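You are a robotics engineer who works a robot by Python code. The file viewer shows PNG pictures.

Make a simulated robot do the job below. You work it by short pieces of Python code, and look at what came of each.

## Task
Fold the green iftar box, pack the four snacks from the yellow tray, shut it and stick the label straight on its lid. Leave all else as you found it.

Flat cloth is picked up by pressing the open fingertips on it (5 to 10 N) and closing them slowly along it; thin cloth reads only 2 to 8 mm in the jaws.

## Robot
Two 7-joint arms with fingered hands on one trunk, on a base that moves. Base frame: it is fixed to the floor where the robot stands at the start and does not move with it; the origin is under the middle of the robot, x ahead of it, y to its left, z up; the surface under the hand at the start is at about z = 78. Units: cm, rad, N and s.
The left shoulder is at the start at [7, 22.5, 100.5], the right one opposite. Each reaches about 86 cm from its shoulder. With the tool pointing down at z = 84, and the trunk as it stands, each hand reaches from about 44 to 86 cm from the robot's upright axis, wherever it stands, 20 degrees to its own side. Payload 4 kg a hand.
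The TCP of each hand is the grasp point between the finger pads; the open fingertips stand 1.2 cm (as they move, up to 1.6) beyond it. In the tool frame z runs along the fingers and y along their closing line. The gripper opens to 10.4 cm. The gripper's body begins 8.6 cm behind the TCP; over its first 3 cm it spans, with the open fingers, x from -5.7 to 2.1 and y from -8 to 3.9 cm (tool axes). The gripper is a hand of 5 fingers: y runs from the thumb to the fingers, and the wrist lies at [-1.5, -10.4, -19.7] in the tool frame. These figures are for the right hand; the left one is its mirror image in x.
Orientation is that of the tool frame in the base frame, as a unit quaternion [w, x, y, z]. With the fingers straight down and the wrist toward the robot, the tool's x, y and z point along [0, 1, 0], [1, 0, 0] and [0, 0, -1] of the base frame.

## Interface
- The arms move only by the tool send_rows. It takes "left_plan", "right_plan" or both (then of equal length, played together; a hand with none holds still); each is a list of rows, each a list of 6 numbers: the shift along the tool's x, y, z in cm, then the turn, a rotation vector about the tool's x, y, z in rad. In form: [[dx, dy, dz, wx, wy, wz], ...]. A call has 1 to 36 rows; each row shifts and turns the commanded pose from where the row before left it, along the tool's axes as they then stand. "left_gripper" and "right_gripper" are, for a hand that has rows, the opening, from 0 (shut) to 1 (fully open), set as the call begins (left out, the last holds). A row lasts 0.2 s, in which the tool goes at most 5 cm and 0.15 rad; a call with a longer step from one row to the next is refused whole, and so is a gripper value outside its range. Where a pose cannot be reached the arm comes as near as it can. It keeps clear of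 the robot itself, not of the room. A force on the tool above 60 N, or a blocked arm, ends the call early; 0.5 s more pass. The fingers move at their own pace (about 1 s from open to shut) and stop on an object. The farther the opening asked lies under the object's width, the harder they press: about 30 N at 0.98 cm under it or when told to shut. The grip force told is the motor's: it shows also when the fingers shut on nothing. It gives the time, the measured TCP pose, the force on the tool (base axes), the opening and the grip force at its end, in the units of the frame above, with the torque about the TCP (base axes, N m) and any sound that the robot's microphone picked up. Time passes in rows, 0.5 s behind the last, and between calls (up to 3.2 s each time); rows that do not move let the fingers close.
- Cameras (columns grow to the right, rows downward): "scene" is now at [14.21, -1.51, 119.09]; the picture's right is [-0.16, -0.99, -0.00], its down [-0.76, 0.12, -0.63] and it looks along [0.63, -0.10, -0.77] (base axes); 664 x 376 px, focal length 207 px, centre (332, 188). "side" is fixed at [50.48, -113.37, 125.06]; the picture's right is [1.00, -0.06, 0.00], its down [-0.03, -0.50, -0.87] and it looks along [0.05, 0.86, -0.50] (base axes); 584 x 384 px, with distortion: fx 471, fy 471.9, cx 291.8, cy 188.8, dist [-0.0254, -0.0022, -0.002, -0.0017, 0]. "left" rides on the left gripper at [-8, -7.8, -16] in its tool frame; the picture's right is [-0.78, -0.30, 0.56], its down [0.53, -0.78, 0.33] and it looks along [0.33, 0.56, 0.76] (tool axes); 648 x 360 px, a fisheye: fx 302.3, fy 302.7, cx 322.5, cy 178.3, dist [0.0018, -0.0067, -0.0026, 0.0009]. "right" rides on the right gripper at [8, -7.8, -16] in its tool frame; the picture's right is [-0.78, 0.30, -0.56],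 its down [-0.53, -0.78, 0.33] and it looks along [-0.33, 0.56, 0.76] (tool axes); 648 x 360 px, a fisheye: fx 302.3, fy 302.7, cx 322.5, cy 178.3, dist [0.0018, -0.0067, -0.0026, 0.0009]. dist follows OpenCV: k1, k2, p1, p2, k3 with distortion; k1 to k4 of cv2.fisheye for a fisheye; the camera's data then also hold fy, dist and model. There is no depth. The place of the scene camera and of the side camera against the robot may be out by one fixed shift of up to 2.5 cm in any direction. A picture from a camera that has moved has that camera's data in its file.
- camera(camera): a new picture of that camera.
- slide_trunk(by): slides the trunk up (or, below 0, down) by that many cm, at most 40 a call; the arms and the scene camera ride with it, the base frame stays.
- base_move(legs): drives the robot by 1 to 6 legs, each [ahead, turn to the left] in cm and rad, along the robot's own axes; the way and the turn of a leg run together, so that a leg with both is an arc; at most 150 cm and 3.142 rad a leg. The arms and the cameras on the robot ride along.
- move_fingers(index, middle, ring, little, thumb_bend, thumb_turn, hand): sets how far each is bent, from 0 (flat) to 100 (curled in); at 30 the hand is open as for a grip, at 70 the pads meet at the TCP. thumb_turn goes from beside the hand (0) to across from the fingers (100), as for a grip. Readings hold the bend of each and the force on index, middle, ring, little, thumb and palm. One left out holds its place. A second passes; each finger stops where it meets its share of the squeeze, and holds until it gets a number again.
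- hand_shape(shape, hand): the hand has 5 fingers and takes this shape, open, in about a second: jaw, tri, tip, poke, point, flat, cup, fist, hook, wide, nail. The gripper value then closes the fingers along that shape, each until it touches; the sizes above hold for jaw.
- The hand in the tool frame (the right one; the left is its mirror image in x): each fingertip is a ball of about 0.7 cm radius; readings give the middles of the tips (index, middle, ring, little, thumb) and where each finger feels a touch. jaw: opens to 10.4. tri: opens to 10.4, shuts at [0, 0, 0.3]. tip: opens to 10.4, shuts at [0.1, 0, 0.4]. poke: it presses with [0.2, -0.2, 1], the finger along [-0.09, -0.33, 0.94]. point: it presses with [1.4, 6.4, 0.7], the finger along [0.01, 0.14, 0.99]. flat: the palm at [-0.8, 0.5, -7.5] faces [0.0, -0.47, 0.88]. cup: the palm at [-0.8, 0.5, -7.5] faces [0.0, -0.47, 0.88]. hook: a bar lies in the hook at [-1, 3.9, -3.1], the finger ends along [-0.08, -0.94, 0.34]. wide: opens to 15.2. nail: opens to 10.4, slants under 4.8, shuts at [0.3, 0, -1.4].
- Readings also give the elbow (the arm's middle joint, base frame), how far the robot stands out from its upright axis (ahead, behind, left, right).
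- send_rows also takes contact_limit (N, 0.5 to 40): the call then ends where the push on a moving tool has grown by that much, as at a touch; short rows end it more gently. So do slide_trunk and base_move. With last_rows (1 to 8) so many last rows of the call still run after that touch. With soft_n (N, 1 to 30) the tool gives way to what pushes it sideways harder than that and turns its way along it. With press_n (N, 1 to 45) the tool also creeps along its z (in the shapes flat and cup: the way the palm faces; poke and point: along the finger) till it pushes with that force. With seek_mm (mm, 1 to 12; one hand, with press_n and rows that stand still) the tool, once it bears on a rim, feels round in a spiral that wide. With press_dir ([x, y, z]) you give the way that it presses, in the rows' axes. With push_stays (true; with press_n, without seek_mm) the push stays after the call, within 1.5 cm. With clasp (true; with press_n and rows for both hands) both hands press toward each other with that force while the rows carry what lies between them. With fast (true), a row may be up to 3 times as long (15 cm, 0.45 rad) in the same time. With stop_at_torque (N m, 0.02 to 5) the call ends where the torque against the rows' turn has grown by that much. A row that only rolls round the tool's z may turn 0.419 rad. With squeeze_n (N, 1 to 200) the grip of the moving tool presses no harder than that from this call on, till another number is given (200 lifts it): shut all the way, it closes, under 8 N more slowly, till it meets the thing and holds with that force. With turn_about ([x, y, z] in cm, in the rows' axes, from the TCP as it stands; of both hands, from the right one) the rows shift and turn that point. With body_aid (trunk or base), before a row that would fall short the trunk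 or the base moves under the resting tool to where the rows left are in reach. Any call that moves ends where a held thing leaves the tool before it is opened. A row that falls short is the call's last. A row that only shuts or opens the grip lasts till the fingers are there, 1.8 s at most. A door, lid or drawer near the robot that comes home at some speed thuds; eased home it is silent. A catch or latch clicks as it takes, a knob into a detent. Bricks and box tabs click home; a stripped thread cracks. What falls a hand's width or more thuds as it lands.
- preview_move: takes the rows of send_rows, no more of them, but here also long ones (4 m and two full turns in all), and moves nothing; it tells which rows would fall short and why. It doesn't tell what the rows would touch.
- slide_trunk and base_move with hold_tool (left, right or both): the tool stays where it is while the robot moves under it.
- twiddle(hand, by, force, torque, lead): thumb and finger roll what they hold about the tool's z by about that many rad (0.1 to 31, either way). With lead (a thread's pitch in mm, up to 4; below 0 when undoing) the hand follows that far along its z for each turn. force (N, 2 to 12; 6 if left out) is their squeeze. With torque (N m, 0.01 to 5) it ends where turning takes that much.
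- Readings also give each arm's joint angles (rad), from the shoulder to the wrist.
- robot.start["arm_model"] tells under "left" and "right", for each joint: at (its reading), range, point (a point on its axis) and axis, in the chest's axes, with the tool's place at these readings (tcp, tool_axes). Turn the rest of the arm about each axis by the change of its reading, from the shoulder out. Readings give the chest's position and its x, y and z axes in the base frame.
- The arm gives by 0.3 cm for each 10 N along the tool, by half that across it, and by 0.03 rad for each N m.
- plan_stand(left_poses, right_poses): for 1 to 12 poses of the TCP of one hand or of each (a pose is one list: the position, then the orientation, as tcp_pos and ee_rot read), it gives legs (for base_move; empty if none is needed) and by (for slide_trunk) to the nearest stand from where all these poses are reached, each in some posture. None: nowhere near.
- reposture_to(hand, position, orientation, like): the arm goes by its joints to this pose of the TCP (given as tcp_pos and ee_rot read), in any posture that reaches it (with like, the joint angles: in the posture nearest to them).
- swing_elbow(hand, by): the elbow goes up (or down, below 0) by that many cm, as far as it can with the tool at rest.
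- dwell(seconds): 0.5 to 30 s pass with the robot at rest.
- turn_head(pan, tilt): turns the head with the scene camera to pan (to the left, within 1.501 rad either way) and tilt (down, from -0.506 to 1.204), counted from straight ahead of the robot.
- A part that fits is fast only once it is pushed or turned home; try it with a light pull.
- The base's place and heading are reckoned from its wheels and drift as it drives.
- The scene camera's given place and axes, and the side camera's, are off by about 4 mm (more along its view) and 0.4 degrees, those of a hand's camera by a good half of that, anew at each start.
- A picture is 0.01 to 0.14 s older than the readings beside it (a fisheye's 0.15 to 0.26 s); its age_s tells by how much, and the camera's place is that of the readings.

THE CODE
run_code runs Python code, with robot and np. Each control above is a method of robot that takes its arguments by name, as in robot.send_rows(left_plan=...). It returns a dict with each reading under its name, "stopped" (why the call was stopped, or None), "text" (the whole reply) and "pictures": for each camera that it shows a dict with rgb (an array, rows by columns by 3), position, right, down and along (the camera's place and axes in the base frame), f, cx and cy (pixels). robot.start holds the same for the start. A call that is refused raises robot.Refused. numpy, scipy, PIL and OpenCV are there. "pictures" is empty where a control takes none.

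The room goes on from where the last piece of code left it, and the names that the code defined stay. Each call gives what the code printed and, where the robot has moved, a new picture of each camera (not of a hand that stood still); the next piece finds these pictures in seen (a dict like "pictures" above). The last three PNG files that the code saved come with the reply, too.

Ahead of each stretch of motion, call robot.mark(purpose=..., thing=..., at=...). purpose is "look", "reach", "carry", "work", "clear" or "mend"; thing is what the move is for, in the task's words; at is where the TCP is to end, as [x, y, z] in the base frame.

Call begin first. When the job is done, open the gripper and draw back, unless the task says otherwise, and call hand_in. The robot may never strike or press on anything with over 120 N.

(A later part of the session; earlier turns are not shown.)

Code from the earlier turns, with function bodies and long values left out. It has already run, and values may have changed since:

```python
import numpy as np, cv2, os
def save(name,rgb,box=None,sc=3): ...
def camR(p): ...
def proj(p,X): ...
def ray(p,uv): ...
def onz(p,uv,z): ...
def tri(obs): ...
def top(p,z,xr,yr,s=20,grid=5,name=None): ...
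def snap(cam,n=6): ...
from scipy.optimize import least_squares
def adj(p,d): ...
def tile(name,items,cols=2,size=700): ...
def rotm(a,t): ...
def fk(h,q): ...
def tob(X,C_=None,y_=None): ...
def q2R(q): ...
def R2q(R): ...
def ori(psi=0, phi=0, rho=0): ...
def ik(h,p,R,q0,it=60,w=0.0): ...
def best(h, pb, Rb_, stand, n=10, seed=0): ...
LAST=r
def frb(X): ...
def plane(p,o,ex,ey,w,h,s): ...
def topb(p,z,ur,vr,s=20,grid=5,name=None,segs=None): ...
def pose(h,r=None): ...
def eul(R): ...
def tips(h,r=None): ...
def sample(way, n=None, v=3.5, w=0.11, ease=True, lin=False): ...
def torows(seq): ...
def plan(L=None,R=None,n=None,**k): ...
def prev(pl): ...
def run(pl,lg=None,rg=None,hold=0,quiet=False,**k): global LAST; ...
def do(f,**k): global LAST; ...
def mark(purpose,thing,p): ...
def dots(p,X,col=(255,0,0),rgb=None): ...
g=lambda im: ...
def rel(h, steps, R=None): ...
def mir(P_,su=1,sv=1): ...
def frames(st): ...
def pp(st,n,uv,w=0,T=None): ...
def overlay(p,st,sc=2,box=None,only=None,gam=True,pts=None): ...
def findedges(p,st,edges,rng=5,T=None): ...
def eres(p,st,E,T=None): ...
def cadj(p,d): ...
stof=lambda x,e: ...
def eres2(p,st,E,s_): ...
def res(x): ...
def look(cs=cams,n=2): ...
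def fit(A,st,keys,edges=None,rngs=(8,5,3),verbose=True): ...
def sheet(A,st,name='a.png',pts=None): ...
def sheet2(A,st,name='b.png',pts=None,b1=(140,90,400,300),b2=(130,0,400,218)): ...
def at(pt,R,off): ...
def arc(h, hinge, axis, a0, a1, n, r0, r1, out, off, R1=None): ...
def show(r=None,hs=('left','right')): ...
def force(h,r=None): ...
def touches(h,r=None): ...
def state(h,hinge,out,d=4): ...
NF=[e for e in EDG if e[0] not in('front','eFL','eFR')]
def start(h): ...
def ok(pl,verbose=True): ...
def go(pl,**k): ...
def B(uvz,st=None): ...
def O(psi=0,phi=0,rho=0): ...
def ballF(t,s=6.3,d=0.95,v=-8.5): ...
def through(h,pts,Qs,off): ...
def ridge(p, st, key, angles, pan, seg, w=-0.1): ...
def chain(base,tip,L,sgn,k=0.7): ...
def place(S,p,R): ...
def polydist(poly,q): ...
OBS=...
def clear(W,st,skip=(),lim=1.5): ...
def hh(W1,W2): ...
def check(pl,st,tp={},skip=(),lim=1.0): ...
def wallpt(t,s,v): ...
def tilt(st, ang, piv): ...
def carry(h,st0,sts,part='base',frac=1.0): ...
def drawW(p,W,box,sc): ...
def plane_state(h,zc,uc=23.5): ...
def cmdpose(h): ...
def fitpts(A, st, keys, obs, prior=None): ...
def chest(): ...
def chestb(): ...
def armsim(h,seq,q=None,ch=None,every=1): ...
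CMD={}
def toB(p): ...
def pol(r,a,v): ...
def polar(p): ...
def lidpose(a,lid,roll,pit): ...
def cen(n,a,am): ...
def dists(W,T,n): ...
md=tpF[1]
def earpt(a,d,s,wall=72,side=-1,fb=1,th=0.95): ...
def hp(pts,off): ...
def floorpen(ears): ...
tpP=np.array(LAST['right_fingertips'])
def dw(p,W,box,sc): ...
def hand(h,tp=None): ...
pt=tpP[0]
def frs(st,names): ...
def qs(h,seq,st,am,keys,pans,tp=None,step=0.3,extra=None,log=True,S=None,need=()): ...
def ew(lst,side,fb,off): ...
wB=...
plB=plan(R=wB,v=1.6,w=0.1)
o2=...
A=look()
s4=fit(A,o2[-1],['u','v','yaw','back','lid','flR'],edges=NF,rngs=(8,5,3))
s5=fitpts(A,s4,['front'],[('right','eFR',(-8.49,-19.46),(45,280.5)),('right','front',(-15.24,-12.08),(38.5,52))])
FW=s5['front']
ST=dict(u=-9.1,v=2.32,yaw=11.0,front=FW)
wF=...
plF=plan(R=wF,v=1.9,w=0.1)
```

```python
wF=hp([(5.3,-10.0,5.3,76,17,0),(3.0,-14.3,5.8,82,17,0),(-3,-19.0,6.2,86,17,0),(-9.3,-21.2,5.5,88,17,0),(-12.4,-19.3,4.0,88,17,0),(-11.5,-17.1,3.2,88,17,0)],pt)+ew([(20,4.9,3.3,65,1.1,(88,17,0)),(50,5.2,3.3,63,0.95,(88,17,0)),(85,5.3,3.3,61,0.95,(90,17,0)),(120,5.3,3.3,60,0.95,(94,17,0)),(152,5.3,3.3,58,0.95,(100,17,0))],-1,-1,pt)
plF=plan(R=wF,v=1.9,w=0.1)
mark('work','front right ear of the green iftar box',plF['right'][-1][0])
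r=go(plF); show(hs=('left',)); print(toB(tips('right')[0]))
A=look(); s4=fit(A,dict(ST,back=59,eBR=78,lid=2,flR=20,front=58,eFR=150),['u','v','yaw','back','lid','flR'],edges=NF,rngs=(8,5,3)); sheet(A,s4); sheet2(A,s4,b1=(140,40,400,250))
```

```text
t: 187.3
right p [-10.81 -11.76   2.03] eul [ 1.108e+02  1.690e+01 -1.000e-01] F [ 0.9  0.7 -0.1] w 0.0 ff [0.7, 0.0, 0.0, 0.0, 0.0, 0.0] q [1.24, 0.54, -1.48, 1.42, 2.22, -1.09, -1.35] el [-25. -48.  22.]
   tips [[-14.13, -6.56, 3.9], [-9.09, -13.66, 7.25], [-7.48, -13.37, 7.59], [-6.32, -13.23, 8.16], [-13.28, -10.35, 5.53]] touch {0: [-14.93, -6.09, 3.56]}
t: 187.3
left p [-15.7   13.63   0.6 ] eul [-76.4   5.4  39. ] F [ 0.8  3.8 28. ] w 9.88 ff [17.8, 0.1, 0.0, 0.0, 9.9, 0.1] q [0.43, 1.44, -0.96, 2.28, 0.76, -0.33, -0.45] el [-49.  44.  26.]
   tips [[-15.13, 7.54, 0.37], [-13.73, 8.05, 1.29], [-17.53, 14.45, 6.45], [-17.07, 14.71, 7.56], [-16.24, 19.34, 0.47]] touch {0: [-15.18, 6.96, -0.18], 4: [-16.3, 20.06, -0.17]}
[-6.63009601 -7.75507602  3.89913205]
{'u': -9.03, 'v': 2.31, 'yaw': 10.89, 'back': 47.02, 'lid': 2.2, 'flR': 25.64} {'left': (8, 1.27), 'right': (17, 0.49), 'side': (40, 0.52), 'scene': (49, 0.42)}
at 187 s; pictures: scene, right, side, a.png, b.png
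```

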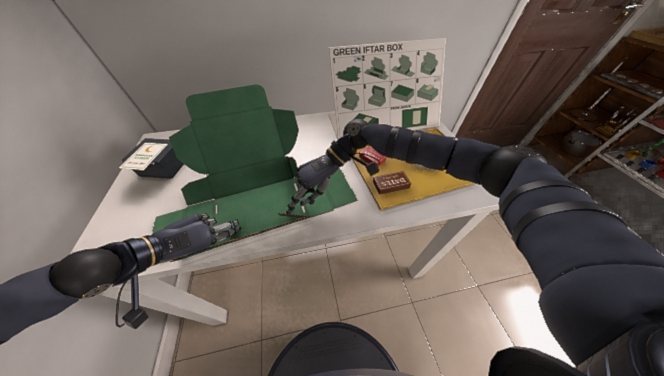

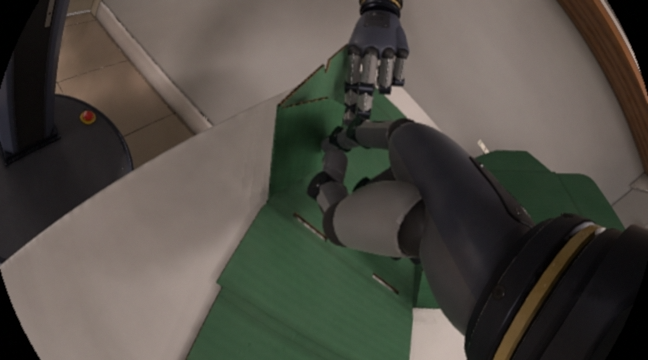

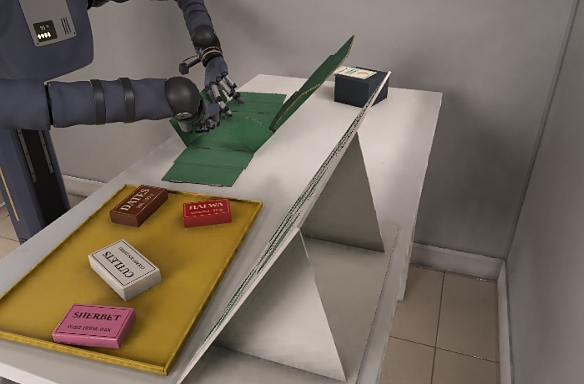

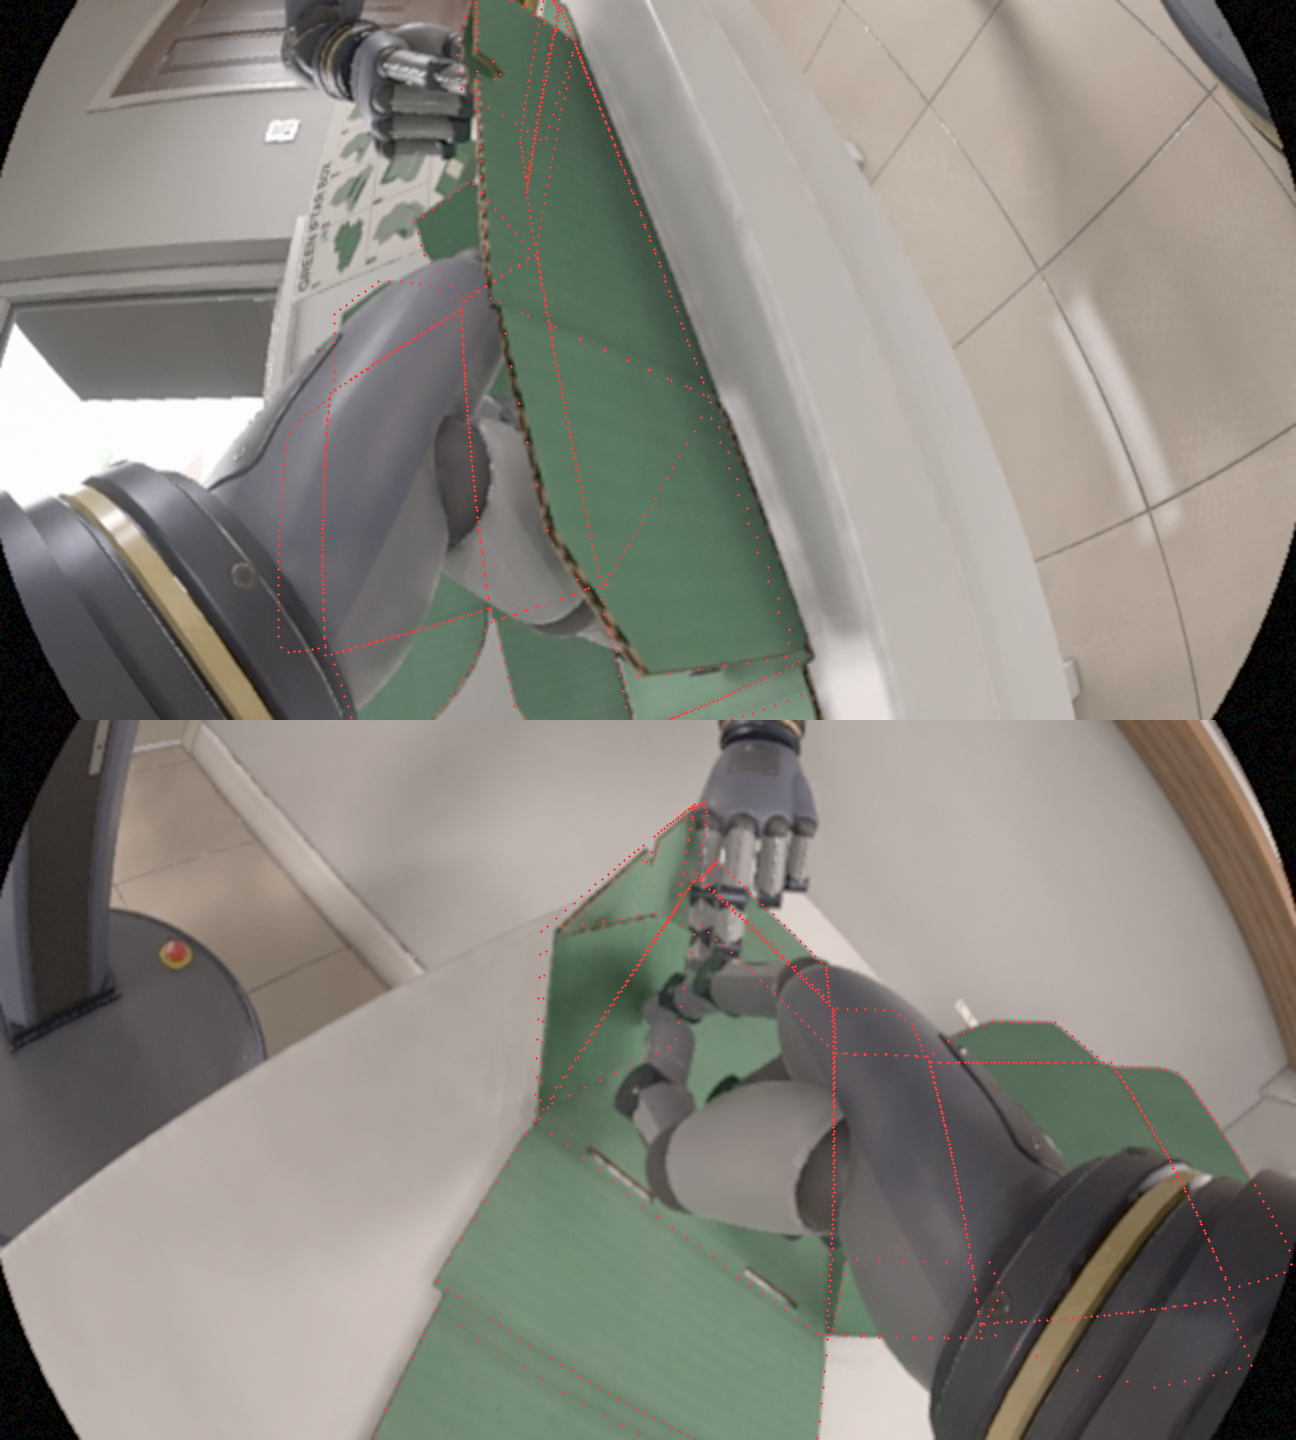

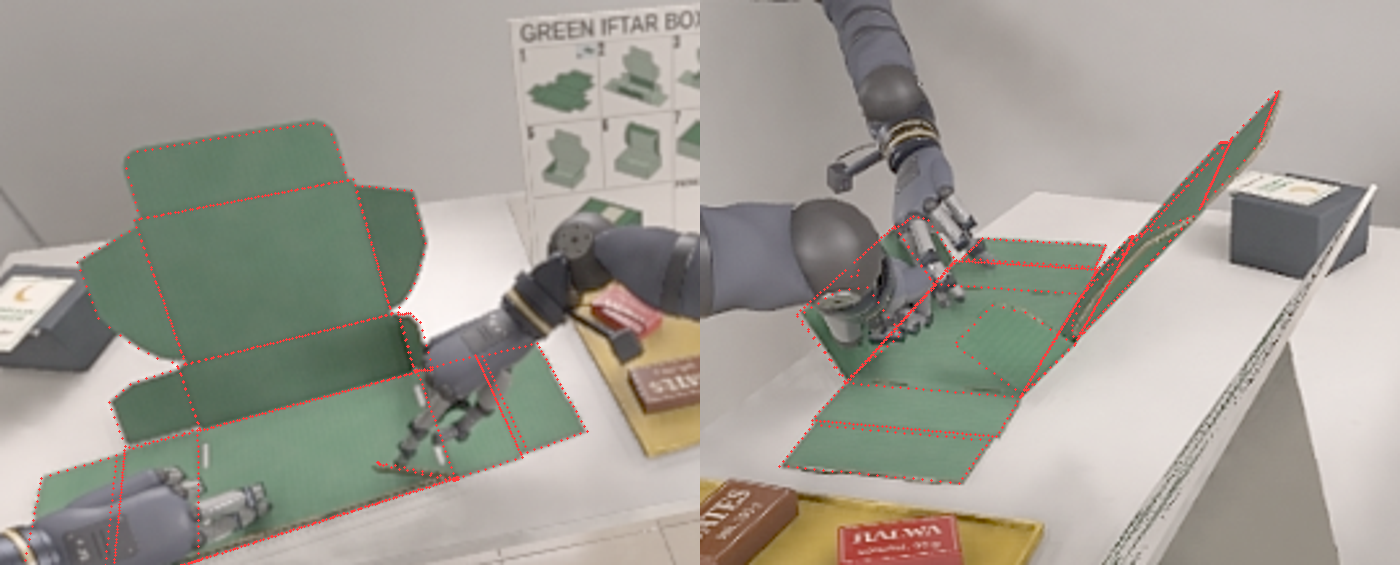

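```python
ST=dict(u=-9.05,v=2.31,yaw=10.9,front=62,back=47,lid=2,flR=22,eBR=80,eFR=80)
CMD['left']=None; pL,QL=start('left'); print(pL,eul(QL),pose('left')[0],eul(pose('left')[1]))
def join(segs,v=3.0,w=0.12,delay={}):
    # segs: {hand:[waypoints]}; a hand may start some rows late; the shorter path rests at its end
    out={h:sample([start(h)]+list(ws),v=v[h] if isinstance(v,dict) else v,w=w) for h,ws in segs.items()}
    for h,d in delay.items(): out[h]=[out[h][0]]*d+out[h]
    n=max(len(s) for s in out.values())
    return {h:s+[s[-1]]*(n-len(s)) for h,s in out.items()}
Z3=np.zeros(3)
wR=hp([(-5.0,-10.3,5.2,96,17,0),(-3.0,-14.6,5.8,90,17,0),(-3.0,-21,8.5,86,18,0),(-5.6,-31.5,6.0,84,20,0)],pt)
wL=[(pL+[0.3,0,1.6],QL),(pL+[1.2,-0.5,6.0],O(-84,0,30))]+hp([(-6.5,7.5,11.5,-45,0,10),(-8.6,2.2,9.5,-2,0,0)],Z3)
pl=join({'right':wR,'left':wL},v={'right':2.2,'left':2.2},delay={'left':5})
armsim('left',pl['left'],every=3); armsim('right',pl['right'],every=8); check(pl,ST,lim=0.8); print(ok(pl))
```

```text
[-15.53980476  13.788129    -0.8877741 ] [-76.3995606    5.36113759  38.98369021] [-15.69518128  13.62984259   0.6       ] [-76.3995606    5.36113759  38.98369021]
0 [0.41, 1.42, -0.98, 2.24, 0.73, -0.3, -0.46] err 0.0 sw 31.4 el [-49.  44.  26.] wr [-29.  23.  15.]
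3 [0.41, 1.42, -0.98, 2.24, 0.73, -0.3, -0.46] err 0.0 sw 31.4 el [-49.  44.  26.] wr [-29.  23.  15.]
6 [0.44, 1.43, -0.98, 2.26, 0.79, -0.32, -0.48] err 0.0 sw 31.0 el [-49.  44.  26.] wr [-28.  23.  16.]
9 [0.66, 1.36, -0.9, 2.3, 1.08, -0.73, -0.46] err 0.0 sw 29.8 el [-47.  44.  25.] wr [-26.  21.  23.]
12 [0.76, 1.26, -0.82, 2.39, 1.01, -1.05, 0.02] err 0.0 sw 27.4 el [-44.  43.  24.] wr [-26.  17.  28.]
15 [0.87, 1.08, -0.8, 2.43, 0.98, -1.42, 0.48] err 0.0 sw 26.1 el [-39.  40.  21.] wr [-27.  13.  31.]
18 [0.91, 0.9, -0.85, 2.47, 0.81, -1.71, 0.91] err 0.0 sw 25.0 el [-35.  36.  19.] wr [-28.   9.  31.]
21 [0.91, 0.73, -0.92, 2.46, 0.67, -1.94, 1.23] err 0.0 sw 25.2 el [-32.  32.  16.] wr [-28.   5.  30.]
23 [0.95, 0.68, -1.02, 2.44, 0.63, -2.01, 1.42] err 0.0 sw 25.9 el [-30.  31.  17.] wr [-28.   3.  29.]
0 [1.25, 0.54, -1.48, 1.43, 2.22, -1.09, -1.34] err 0.0 sw 51.0 el [-25. -49.  22.] wr [ -4. -26.  18.]
8 [1.27, 0.81, -1.39, 1.4, 2.31, -1.16, -1.36] err 0.0 sw 51.5 el [-30. -56.  24.] wr [ -3. -41.  22.]
16 [1.18, 0.96, -1.35, 1.28, 2.4, -1.3, -1.58] err 0.0 sw 53.7 el [-34. -59.  24.] wr [ -4. -52.  19.]
23 [1.18, 0.96, -1.35, 1.28, 2.4, -1.3, -1.58] err 0.0 sw 53.7 el [-34. -59.  24.] wr [ -4. -52.  19.]
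1 {'r': {'eFR': (-0.6, 'thumb')}, 'l': {'base': (-0.9, 'index'), 'front': (-0.9, 'palm'), 'eFL': (-1.2, 'palm'), 'outL': (-0.7, 'thumb'), 'topL': (0.6, 'thumb'), 'table': (-0.8, 'thumb')}} 
2 {'r': {'eFR': (-0.1, 'index')}, 'l': {'base': (-0.9, 'index'), 'front': (-0.9, 'palm'), 'eFL': (-1.2, 'palm'), 'outL': (-0.7, 'thumb'), 'topL': (0.6, 'thumb'), 'table': (-0.8, 'thumb')}} 
3 {'r': {'eFR': (-0.7, 'index')}, 'l': {'base': (-0.9, 'index'), 'front': (-0.9, 'palm'), 'eFL': (-1.2, 'palm'), 'outL': (-0.7, 'thumb'), 'topL': (0.6, 'thumb'), 'table': (-0.8, 'thumb')}} 
4 {'r': {'eFR': (-0.8, 'index')}, 'l': {'base': (-0.9, 'index'), 'front': (-0.9, 'palm'), 'eFL': (-1.2, 'palm'), 'outL': (-0.7, 'thumb'), 'topL': (0.6, 'thumb'), 'table': (-0.8, 'thumb')}} 
5 {'l': {'base': (-0.9, 'index'), 'front': (-0.9, 'palm'), 'eFL': (-1.2, 'palm'), 'outL': (-0.7, 'thumb'), 'topL': (0.6, 'thumb'), 'table': (-0.8, 'thumb')}} 
6 {'l': {'base': (-0.6, 'index'), 'front': (-0.2, 'palm'), 'eFL': (-0.2, 'palm'), 'outL': (-0.5, 'thumb'), 'topL': (0.7, 'thumb'), 'table': (-0.3, 'index')}} 
True
at 187 s; pictures: scene, side
```

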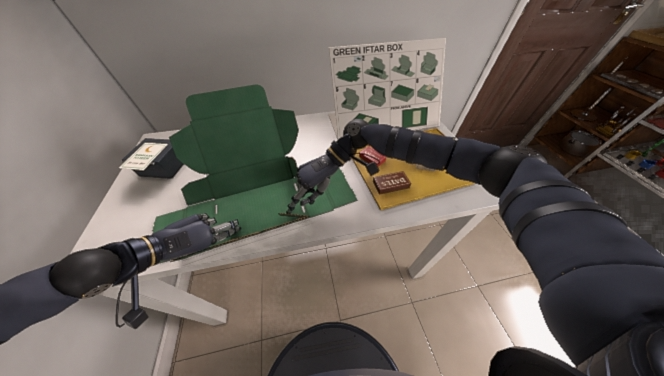

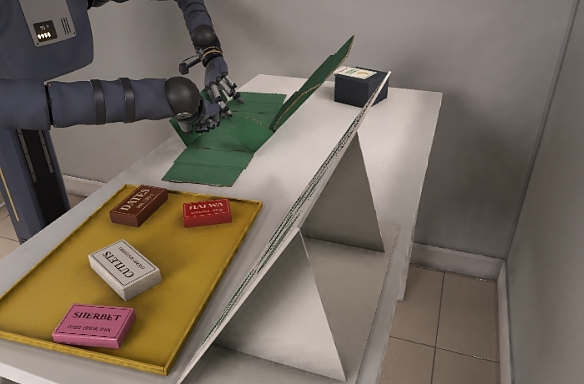

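```python
oc,Rc=chestb()
qL=[0.95,0.68,-1.02,2.44,0.63,-2.01,1.42]; qR=LAST['right_joint angles']
for dz in (0,5,8):
    ch=(oc+[0,0,dz],Rc); print('dz',dz)
    armsim('left',hp([(-8.6,2.2,9.5,-2,0,0),(-8.3,2.2,4.3,0,3,0)],Z3),q=qL,ch=ch)
    armsim('right',hp([(-3,-24.5,0.7,84,20,0),(18.5,-13.5,8.5,62,25,0)],md),q=qR,ch=ch)
    armsim('right',hp([(-1,-12,2.7,90,0,0),(-1,-9,9,90,20,0)],Z3),q=qR,ch=ch)
```

```text
dz 0
0 [0.95, 0.68, -1.02, 2.44, 0.63, -2.01, 1.42] err 0.0 sw 25.9 el [-30.  31.  17.] wr [-28.   3.  29.]
1 [0.85, 0.71, -1.15, 2.42, 0.4, -1.9, 1.46] err 0.0 sw 26.5 el [-32.  32.  14.] wr [-29.   2.  23.]
0 [1.04, 0.86, -1.38, 1.24, 2.38, -1.16, -1.68] err 0.0 sw 54.4 el [-33. -57.  20.] wr [ -5. -48.  10.]
1 [1.22, 0.43, -1.38, 0.93, 2.33, -0.81, -1.3] err 0.0 sw 59.0 el [-24. -45.  21.] wr [  4. -33.  16.]
0 [1.44, 0.41, -1.66, 1.42, 1.99, -0.98, -0.93] err 0.0 sw 51.1 el [-22. -45.  27.] wr [ -4. -20.  22.]
1 [1.34, 0.48, -1.45, 1.44, 2.22, -0.94, -1.1] err 0.0 sw 50.7 el [-23. -47.  25.] wr [ -4. -23.  24.]
dz 5
0 [0.85, 0.72, -1.11, 2.41, 0.48, -1.88, 1.43] err 0.0 sw 26.7 el [-33.  32.  20.] wr [-28.   3.  29.]
1 [0.75, 0.73, -1.23, 2.35, 0.26, -1.78, 1.48] err 0.0 sw 28.4 el [-35.  32.  18.] wr [-29.   2.  23.]
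0 [0.97, 0.79, -1.38, 1.11, 2.39, -1.16, -1.79] err 0.0 sw 56.5 el [-32. -55.  23.] wr [ -5. -48.  10.]
1 [1.15, 0.37, -1.36, 0.8, 2.37, -0.83, -1.44] err 0.0 sw 60.5 el [-24. -44.  24.] wr [  4. -33.  16.]
0 [1.36, 0.39, -1.68, 1.36, 1.96, -0.92, -1.0] err 0.0 sw 52.2 el [-22. -44.  30.] wr [ -4. -20.  22.]
1 [1.26, 0.46, -1.47, 1.39, 2.2, -0.91, -1.19] err 0.0 sw 51.7 el [-24. -46.  27.] wr [ -4. -23.  24.]
dz 8
0 [0.79, 0.74, -1.17, 2.38, 0.4, -1.81, 1.43] err 0.0 sw 27.7 el [-34.  32.  22.] wr [-28.   3.  29.]
1 [0.7, 0.74, -1.27, 2.3, 0.19, -1.71, 1.49] err 0.0 sw 29.8 el [-36.  32.  20.] wr [-29.   2.  23.]
0 [0.93, 0.74, -1.38, 1.01, 2.39, -1.17, -1.86] err 0.0 sw 57.9 el [-32. -54.  24.] wr [ -5. -48.  10.]
1 [1.1, 0.32, -1.34, 0.69, 2.4, -0.85, -1.54] err 0.0 sw 61.6 el [-24. -42.  25.] wr [  4. -33.  16.]
0 [1.31, 0.37, -1.69, 1.32, 1.95, -0.9, -1.04] err 0.0 sw 53.1 el [-22. -43.  31.] wr [ -4. -20.  22.]
1 [1.21, 0.44, -1.48, 1.35, 2.2, -0.9, -1.25] err 0.0 sw 52.4 el [-24. -46.  29.] wr [ -4. -23.  24.]
at 187 s; pictures: none, as the robot has not moved
```

```python
pl=plan(R=hp([(-5.0,-10.3,5.2,96,17,0),(-3.0,-14.6,5.8,90,17,0),(-2.8,-19,6.0,86,18,0)],pt),v=2.2)
mark('clear','front right ear of the green iftar box',pl['right'][-1][0])
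r=go(pl); keepR=CMD['right']
mark('clear','green iftar box',pL+[0,0,7])
r=do('slide_trunk',by=7); show(); CMD={}
A=look(); s4=fit(A,ST,['u','v','yaw','back','lid','flR'],edges=NF,rngs=(8,5,3)); sheet(A,s4); sheet2(A,s4,b1=(140,70,400,280))
```

```text
t: 189.1
right p [ -6.   -22.77   3.61] eul [96.9 17.8 -0. ] F [ 0.2 -1.1 -0.6] w 9.59 ff [0.0, 0.0, 0.0, 0.1, 0.0, 0.0] q [1.24, 0.76, -1.43, 1.38, 2.3, -1.09, -1.37] el [-28. -54.  23.]
   tips [[-8.13, -17.04, 5.63], [-4.77, -25.1, 8.79], [-3.14, -25.21, 9.13], [-1.97, -25.36, 9.68], [-8.05, -20.86, 7.14]] touch {}
t: 190.5
left p [-15.77  13.94   6.03] eul [-77.2   3.5  38. ] F [-1.  -0.4 -0.8] w 10.32 ff [0.0, 0.0, 0.0, 0.0, 0.0, 0.0] q [0.43, 1.42, -0.98, 2.26, 0.74, -0.35, -0.45] el [-49.  44.  32.]
   tips [[-15.24, 8.19, 5.55], [-13.76, 8.36, 6.56], [-17.48, 14.62, 11.94], [-16.99, 14.86, 13.04], [-16.8, 19.76, 5.62]] touch {}
right p [ -5.79 -22.51  10.52] eul [96.9 17.7  0.2] F [ 0.1 -0.3 -1.1] w 9.59 ff [0.0, 0.1, 0.0, 0.0, 0.0, 0.0] q [1.25, 0.76, -1.44, 1.38, 2.3, -1.09, -1.38] el [-29. -55.  30.]
   tips [[-7.9, -16.78, 12.53], [-4.54, -24.83, 15.71], [-2.91, -24.94, 16.03], [-1.74, -25.1, 16.59], [-7.82, -20.59, 14.06]] touch {}
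{'u': -9.28, 'v': 2.29, 'yaw': 11.23, 'back': 44.41, 'lid': 5.53, 'flR': 29.56} {'left': (20, 0.92), 'right': (51, 0.51), 'side': (47, 0.66), 'scene': (50, 0.63)}
at 190 s; pictures: scene, right, left, side, a.png, b.png
```

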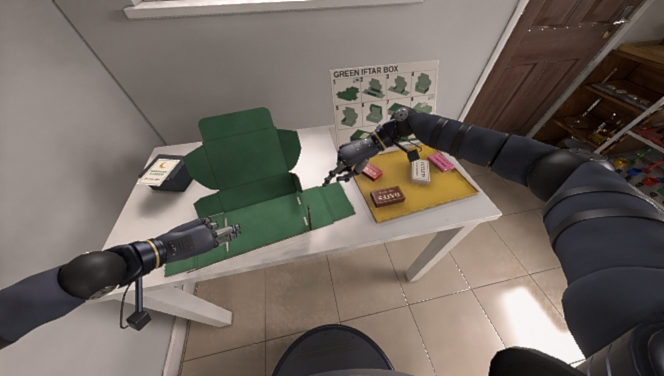

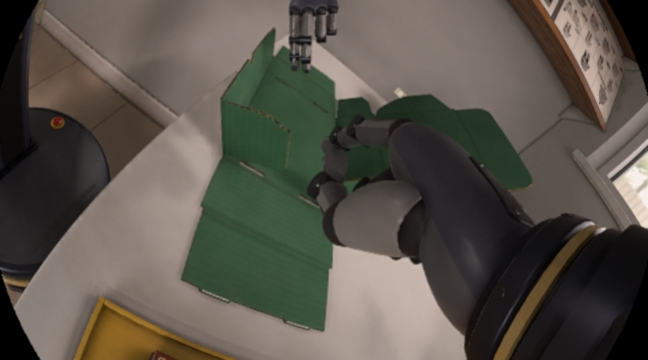

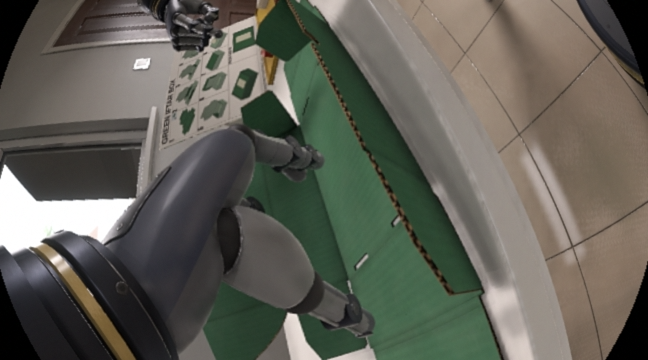

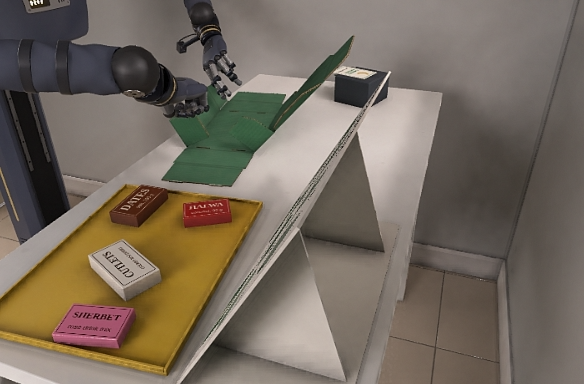

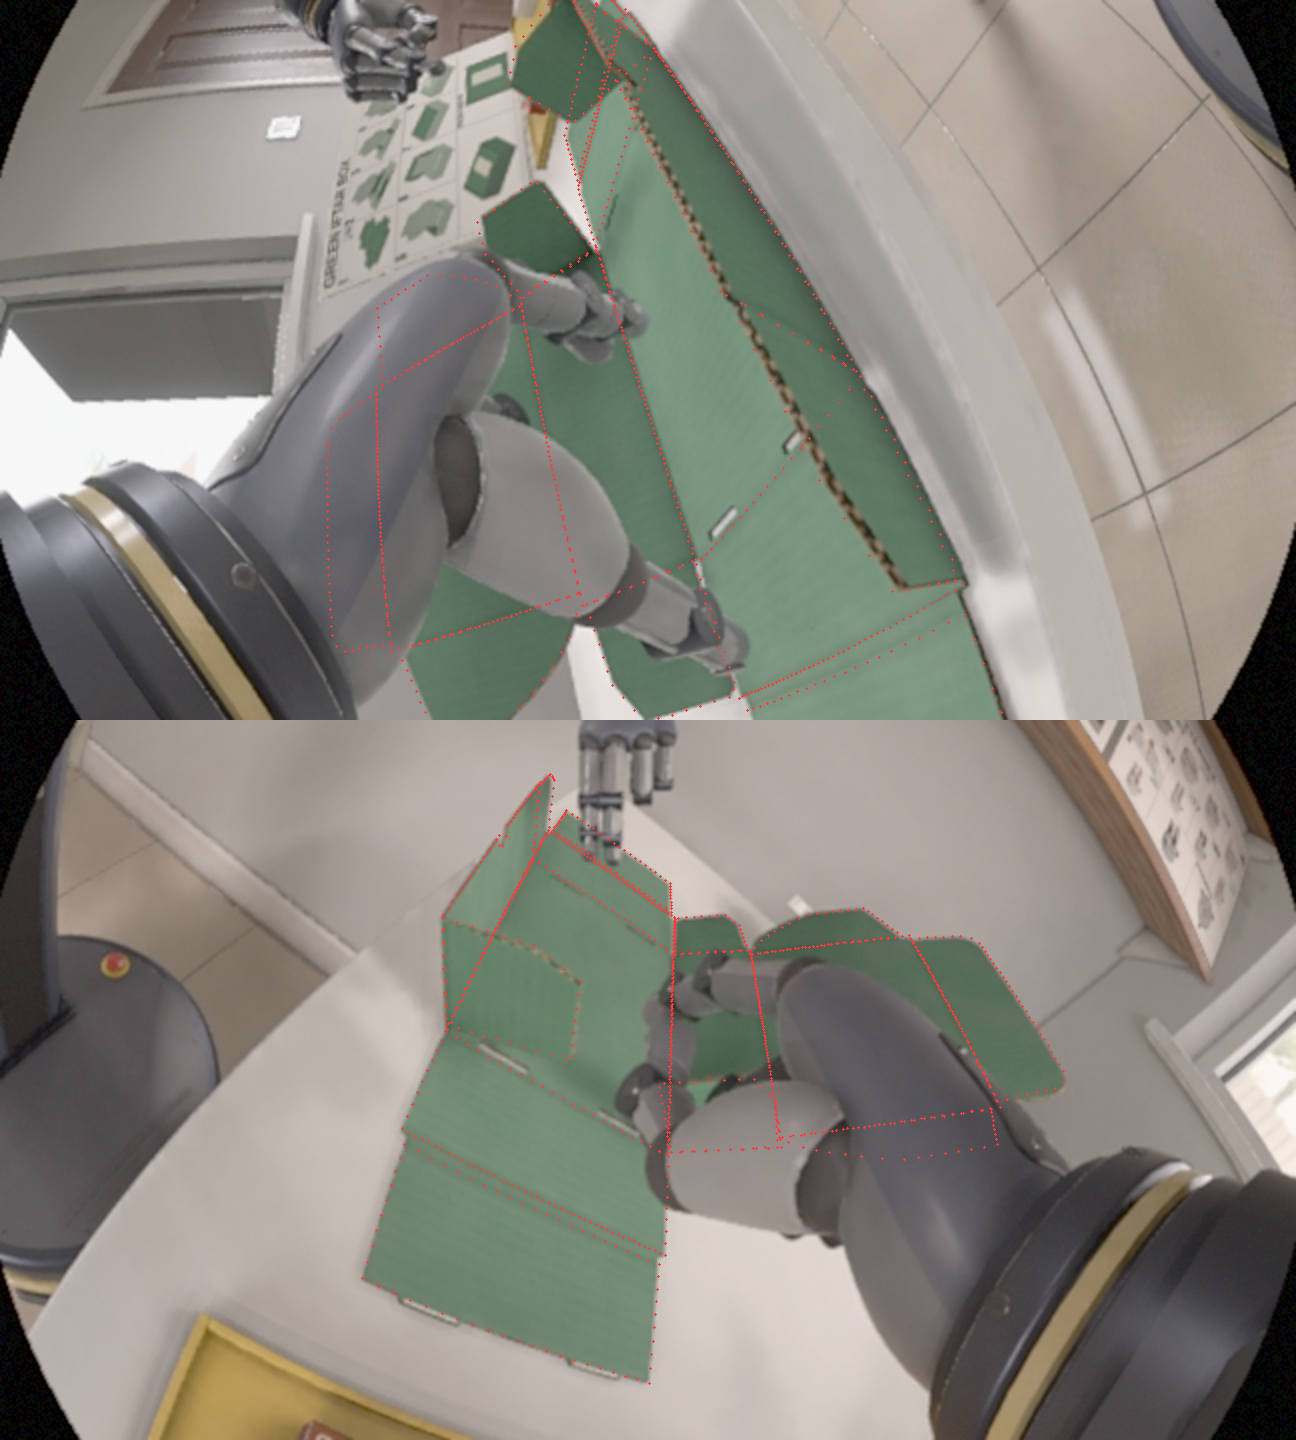

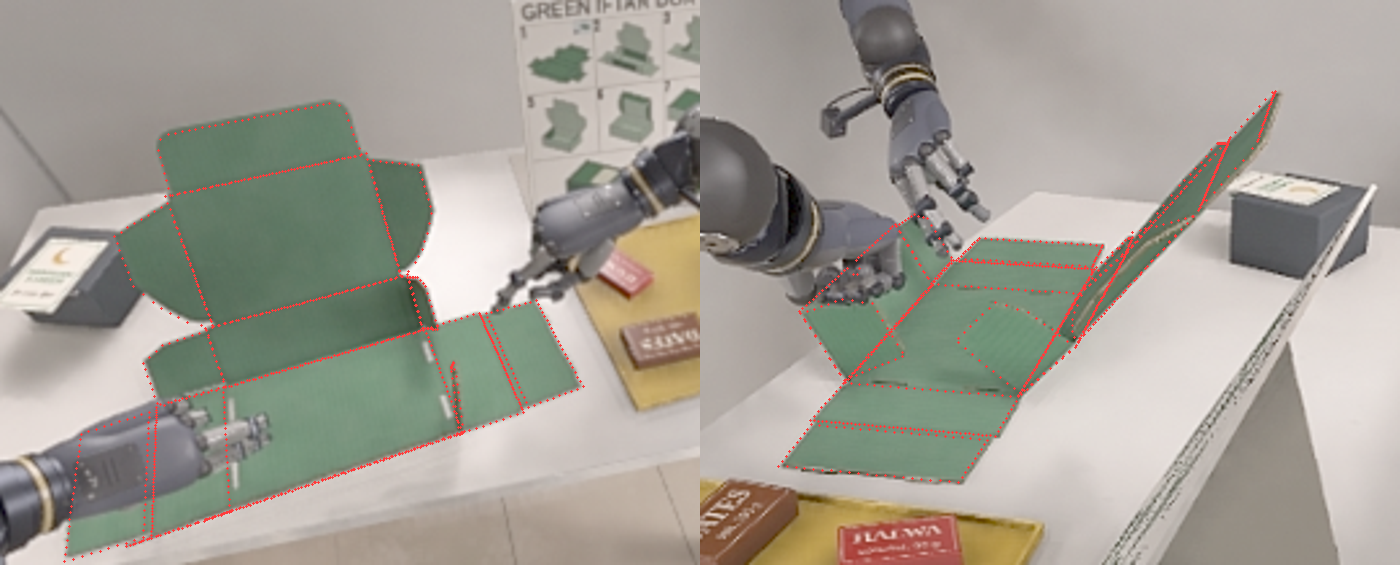

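```python
A=look(n=4)
save('a.png',g(A['scene']['rgb']),box=(345,135,485,230),sc=10)
save('b.png',A['side']['rgb'],box=(0,170,280,384),sc=5)
```

```text
at 190 s; pictures: a.png, b.png
```

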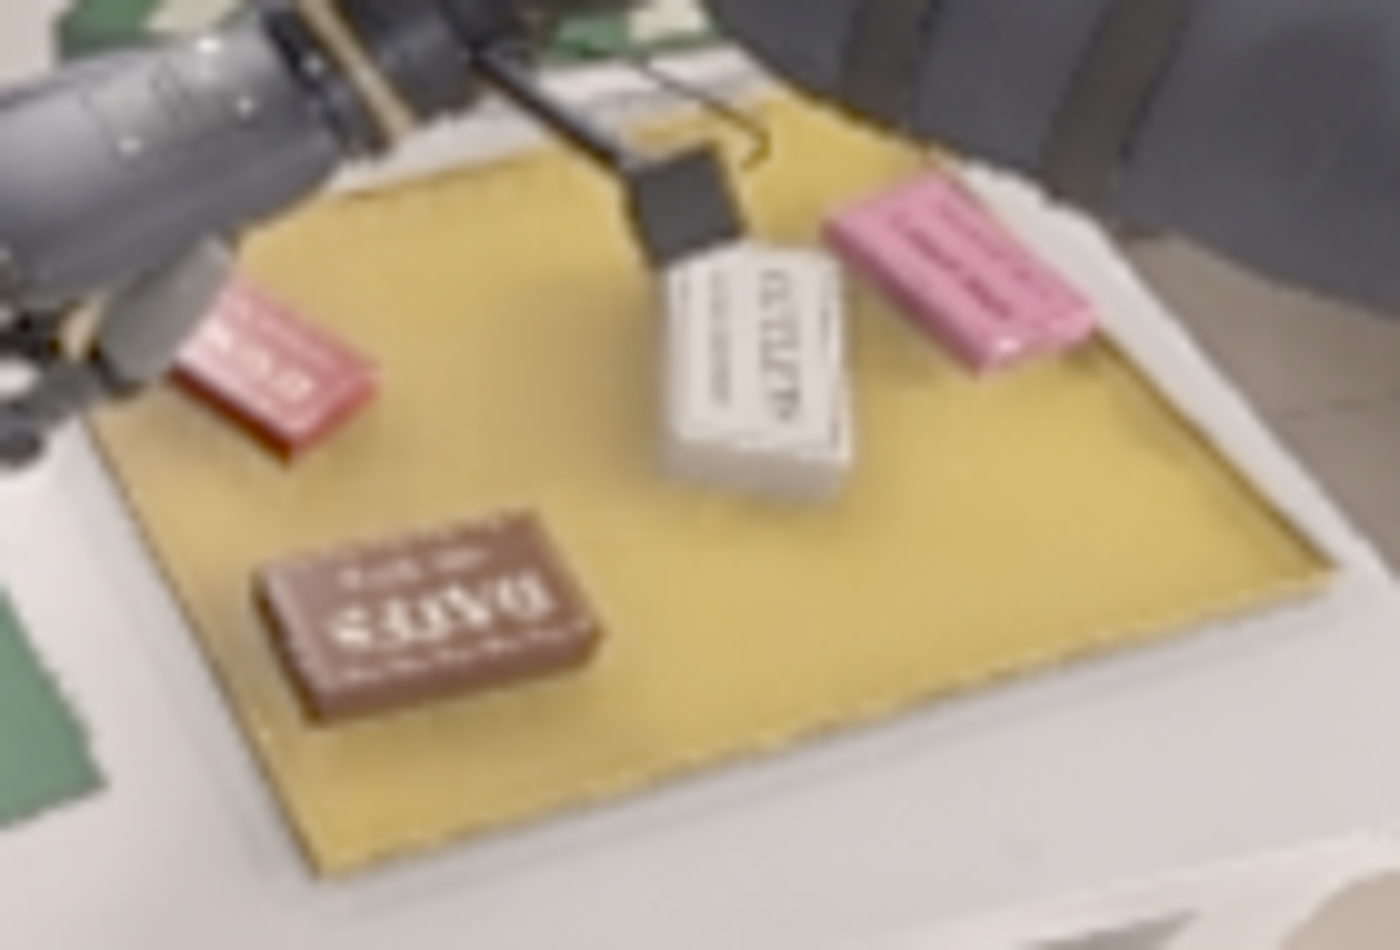

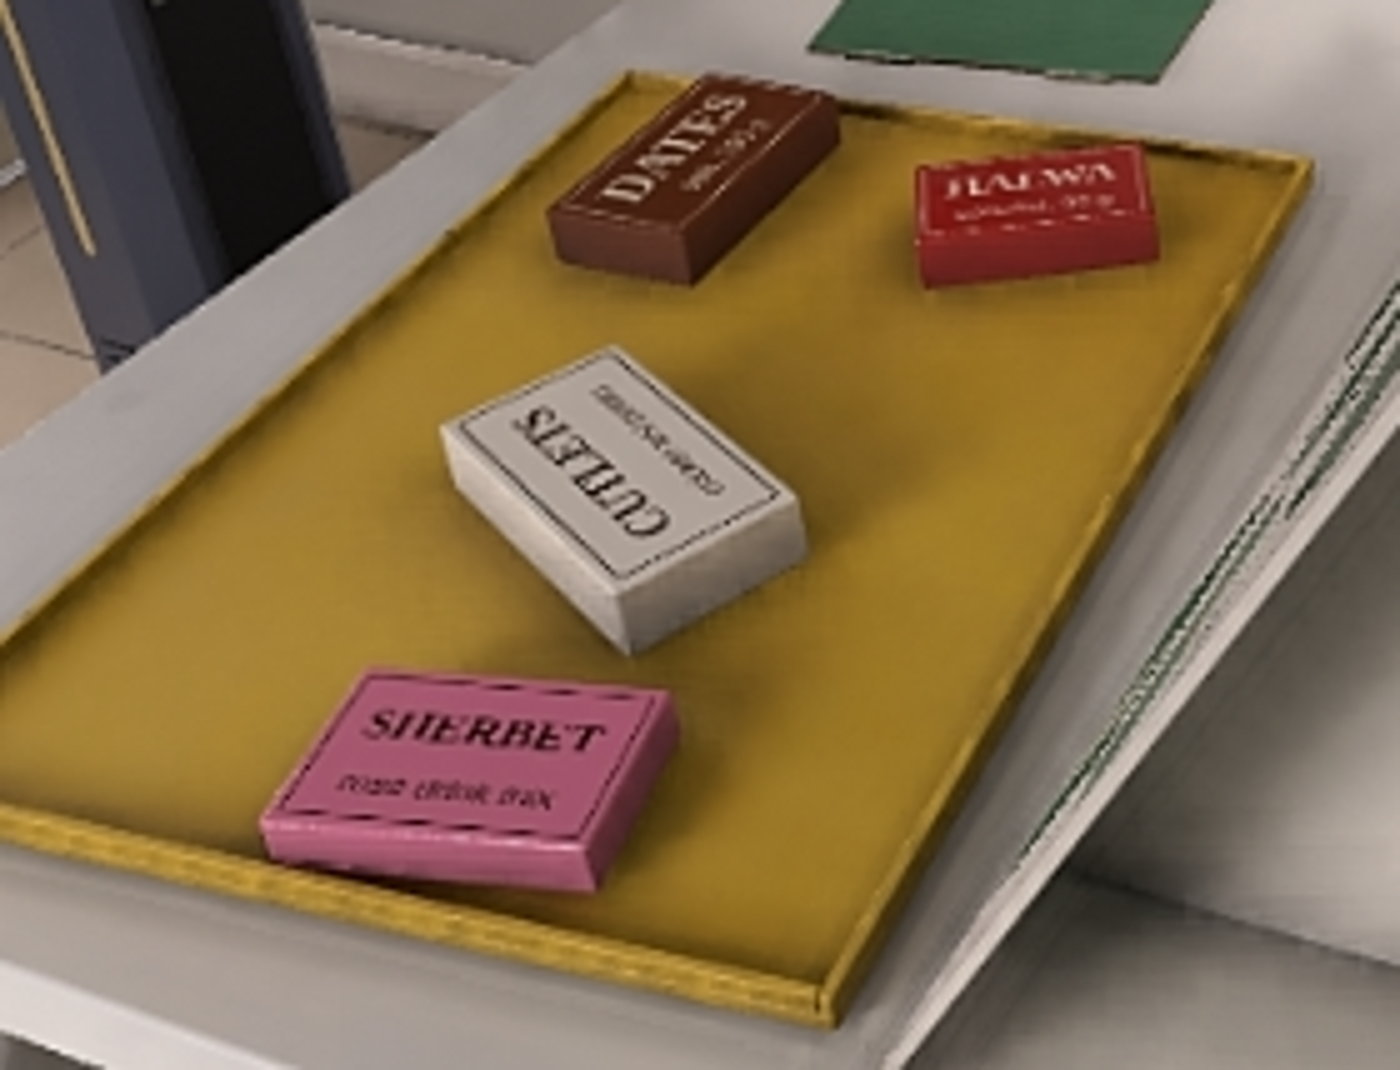

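```python
sd=lambda L:[np.array([x/5,170+y/5]) for x,y in L]; sc_=lambda L:[np.array([345+x/10,135+y/10]) for x,y in L]
SN_obs={'dates':(sd([(703,73),(836,91),(682,229),(545,210)]),{2:sd([(692,286)])[0],3:sd([(556,260)])[0],1:sd([(840,141)])[0]},dict(zip([1,2,3,0],sc_([(262,560),(537,510),(603,628),(318,690)])))),
'halwa':(sd([(915,166),(1143,141),(1157,212),(918,236)]),{3:sd([(926,289)])[0],2:sd([(1160,260)])[0]},dict(zip([0,3],sc_([(297,432),(378,372)])))),
'cutlets':(sd([(614,343),(798,494),(621,595),(440,427)]),{2:sd([(629,657)])[0],1:sd([(806,556)])[0],3:sd([(452,483)])[0]},dict(zip([1,2,3,0],sc_([(668,252),(843,250),(852,458),(670,445)])))),
'sherbet':(sd([(367,667),(676,689),(587,848),(260,822)]),{2:sd([(596,893)])[0],3:sd([(268,863)])[0],1:sd([(681,731)])[0]},dict(zip([1,2,3,0],sc_([(828,222),(935,172),(1105,312),(990,352)]))))}
def corners(x,z):
    u,v,a,l1,l2=x[:5]; R_=rotm([0,0,1],np.radians(a)); return np.array([[-l1,l2,0],[l1,l2,0],[l1,-l2,0],[-l1,-l2,0]])/2@R_.T+[u,v,z]
SN={}
for n,(top,bot,scn) in SN_obs.items():
    P=np.array([tob(onz(A['side'],t,frb([0,0,2.8])[2])) for t in top]); d=P[1]-P[0]
    x0=[*P.mean(0)[:2],np.degrees(np.arctan2(d[1],d[0])),np.linalg.norm(d),np.linalg.norm(P[2]-P[1]),2.8,0.1]
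    def f(x):
        Tt=frb(corners(x,x[5])); Bb=frb(corners(x,x[6]))
        return np.concatenate([(proj(A['side'],Tt)-top).ravel()]+[proj(A['side'],Bb[i])[0]-p for i,p in bot.items()]+[0.7*(proj(A['scene'],Tt[i])[0]-p) for i,p in scn.items()]+[[(x[6]-0.05)/0.3]])
    so=least_squares(f,x0,loss='soft_l1'); SN[n]=so.x; print(n,so.x.round(2),np.sqrt(np.mean(so.fun**2)).round(2))
    OBS[n]=([tuple(c[:2]) for c in corners(so.x,0)],so.x[5])
for a,b in [((628,70),(318,872)),((1311,157),None),((836,985),(790,95)),(None,(1335,568))]:
    if a and b: X,e=tri([(A['side'],sd([a])[0]),(A['scene'],sc_([b])[0])]); print(tob(X).round(1),e)
    elif a: print(tob(onz(A['side'],sd([a])[0],frb([0,0,1.1])[2])).round(1))
    else: print(tob(onz(A['scene'],sc_([b])[0],frb([0,0,1.1])[2])).round(1))
```

```text
dates [ -7.23 -37.19   4.78   5.4    9.79   2.52   0.35] 0.41
halwa [  5.17 -34.74  33.99   7.97   4.56   2.28   0.17] 0.25
cutlets [  1.65 -52.39 -22.01  10.49   5.69   2.53   0.3 ] 0.62
sherbet [  5.21 -62.53  16.12   8.47   5.44   1.75   0.27] 0.5
[-15.5 -31.1   0.7] [0.07, 0.07]
[ 12.4 -27.7   1.1]
[ 17.2 -63.2  -0.2] [0.72, 0.72]
[-10.4 -68.3   1.1]
at 190 s; pictures: none, as the robot has not moved
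```

```python
for n in SN: OBS[n]=(OBS[n][0],SN[n][5]+0.4)
OBS['tray']=([(12.2,-27.7),(-15.6,-31.1),(-10.6,-68),(17.2,-64)],1.2)
mark('reach','right side wall of the green iftar box',B([-3,-31,3]))
r=do('hand_shape',shape='flat',hand='right'); CMD={}; print(LAST['right_fingertips'],LAST['left_fingertips'])
tpF=np.array(LAST['right_fingertips']); md=tpF[1]; ix=tpF[0]
ST=dict(u=-9.15,v=2.3,yaw=11.0,front=61,back=46,lid=3,flR=24,eBR=80,eFR=80)
pL,QL=start('left')
wL=[(pL+[0.8,-1,3.0],O(-80,1,30))]+hp([(-6.8,7.0,11.0,-45,0,10),(-8.8,2.6,9.3,-6,2,0),(-9.2,2.2,4.3,0,4,0)],Z3)
wR=hp([(-2.5,-24,11,86,15,0),(-2.5,-29.6,5.0,86,14,0),(-2.5,-29.6,2.0,86,14,0)],md)
pl=join({'right':wR,'left':wL},v={'right':2.0,'left':2.2})
armsim('left',pl['left'],every=4); armsim('right',pl['right'],every=20); check(pl,ST,lim=1.0); print(ok(pl))
```

```text
[[1.18, 9.39, -2.25], [-1.11, 10.33, -1.67], [-3.25, 8.82, -1.49], [-5.45, 6.8, -2.91], [4.36, 5.58, -4.68]] [[-0.89, 5.72, 0.26], [0.9, 5.87, 0.39], [2.44, -0.71, -5.64], [3.54, -0.8, -6.19], [-0.02, -5.93, 0.14]]
0 [0.43, 1.41, -0.98, 2.26, 0.73, -0.35, -0.45] err 0.0 sw 31.0 el [-49.  44.  32.] wr [-29.  23.  22.]
4 [0.56, 1.29, -0.88, 2.33, 0.82, -0.78, -0.16] err 0.0 sw 29.0 el [-46.  43.  30.] wr [-27.  19.  28.]
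8 [0.6, 1.1, -0.83, 2.41, 0.73, -1.2, 0.35] err 0.0 sw 26.8 el [-42.  40.  26.] wr [-27.  14.  30.]
12 [0.59, 0.85, -0.85, 2.45, 0.49, -1.59, 0.85] err 0.0 sw 25.7 el [-39.  36.  20.] wr [-29.   8.  30.]
16 [0.54, 0.66, -0.92, 2.42, 0.23, -1.85, 1.18] err 0.0 sw 26.3 el [-38.  31.  16.] wr [-30.   3.  28.]
19 [0.45, 0.64, -1.02, 2.35, 0.04, -1.79, 1.28] err 0.0 sw 28.4 el [-40.  30.  14.] wr [-30.   2.  23.]
0 [1.28, 0.76, -1.45, 1.4, 2.26, -1.1, -1.35] err 0.0 sw 51.5 el [-28. -55.  31.] wr [ -2. -38.  27.]
19 [1.06, 0.79, -1.44, 0.98, 2.34, -1.27, -1.83] err 0.0 sw 58.3 el [-31. -55.  26.] wr [ -3. -52.  14.]
12 {'r': {'tray': (0.2, 'ring'), 'dates': (0.2, 'thumb')}} 
13 {'r': {'tray': (0.2, 'ring'), 'dates': (0.2, 'thumb')}} 
14 {'r': {'tray': (0.2, 'ring'), 'dates': (0.2, 'thumb')}} 
15 {'r': {'tray': (0.2, 'ring'), 'dates': (0.2, 'thumb')}} 
16 {'r': {'tray': (0.2, 'ring'), 'dates': (0.2, 'thumb')}} 
17 {'r': {'tray': (0.2, 'ring'), 'dates': (0.2, 'thumb')}} 
18 {'r': {'tray': (0.2, 'ring'), 'dates': (0.2, 'thumb')}} 
19 {'r': {'tray': (0.2, 'ring'), 'dates': (0.2, 'thumb')}} 
True
at 191 s; pictures: scene, side
```

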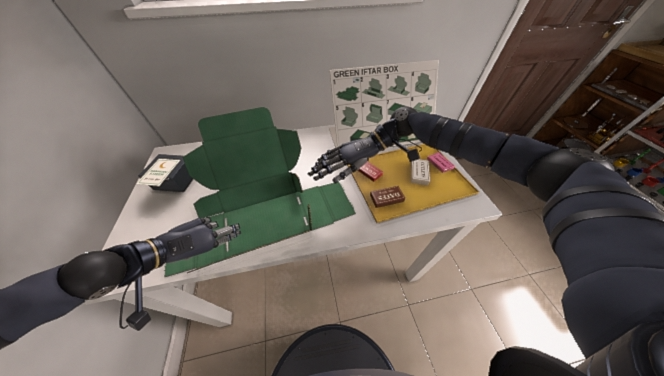

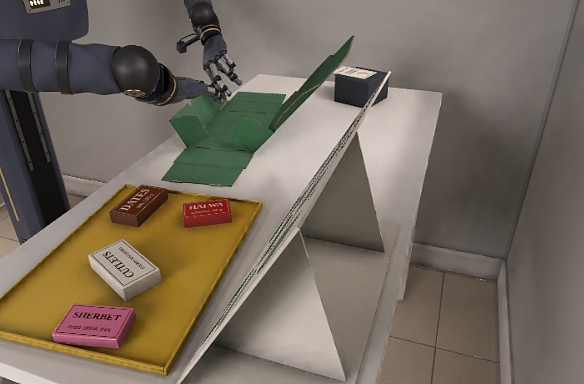

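```python
wR=hp([(-2.5,-25,10.5,86,15,0),(-2.5,-29.8,4.0,86,14,0)],md)
pl=join({'right':wR,'left':wL},v={'right':1.6,'left':2.2})
mark('reach','front wall of the green iftar box',pl['left'][-1][0])
r=go(pl)
r=run(rel('left',[(0,0,0)]),lg=0.0,squeeze_n=26)
A=look(); s4=fit(A,ST,['u','v','yaw','back','lid','flR'],edges=NF,rngs=(12,6,3)); sheet(A,s4); sheet2(A,s4,b1=(140,70,400,280))
```

```text
t: 196.2
right p [ -6.4  -36.56  -1.03] eul [96.4 16.7  0.9] F [ 0.1 -0.   0.9] w 0.0 ff [0.0, 0.0, 0.1, 0.0, 0.1, 0.1] q [1.05, 0.81, -1.41, 1.01, 2.37, -1.29, -1.82] el [-31. -56.  27.]
   tips [[-8.49, -28.21, 3.99], [-6.28, -26.95, 3.91], [-4.01, -27.61, 4.08], [-1.54, -29.83, 4.52], [-10.68, -32.91, 5.21]] touch {}
left p [-18.65   2.85   4.38] eul [11.   3.8  0.2] F [-0.4  0.   0.4] w 10.33 ff [0.0, 0.1, 0.1, 0.0, 0.0, 0.0] q [0.43, 0.64, -1.0, 2.35, 0.03, -1.79, 1.26] el [-40.  30.  14.]
   tips [[-12.86, 3.07, 4.5], [-13.05, 4.86, 4.38], [-20.18, 5.02, 9.97], [-20.51, 6.07, 10.52], [-24.45, 1.71, 3.85]] touch {}
t: 200.1
left p [-18.62   2.86   4.39] eul [11.   3.8  0.2] F [ 0.1 -0.1  0.1] w 0.0 ff [8.0, 5.8, 0.0, 0.1, 13.0, 0.0] q [0.44, 0.64, -1.0, 2.35, 0.03, -1.79, 1.26] el [-40.  30.  14.]
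   tips [[-18.15, 1.97, 3.95], [-18.47, 3.69, 4.04], [-20.13, 5.16, 10.1], [-20.45, 6.13, 10.66], [-19.65, 2.67, 4.0]] touch {0: [-18.51, 1.96, 3.96], 1: [-18.97, 3.67, 3.88], 4: [-19.06, 2.82, 4.26]}
{'u': -9.48, 'v': 2.26, 'yaw': 11.12, 'back': 47.89, 'lid': 0.57, 'flR': 19.86} {'left': (20, 0.6), 'right': (33, 0.71), 'side': (36, 0.46), 'scene': (60, 0.38)}
at 201 s; pictures: scene, right, left, side, a.png, b.png
```

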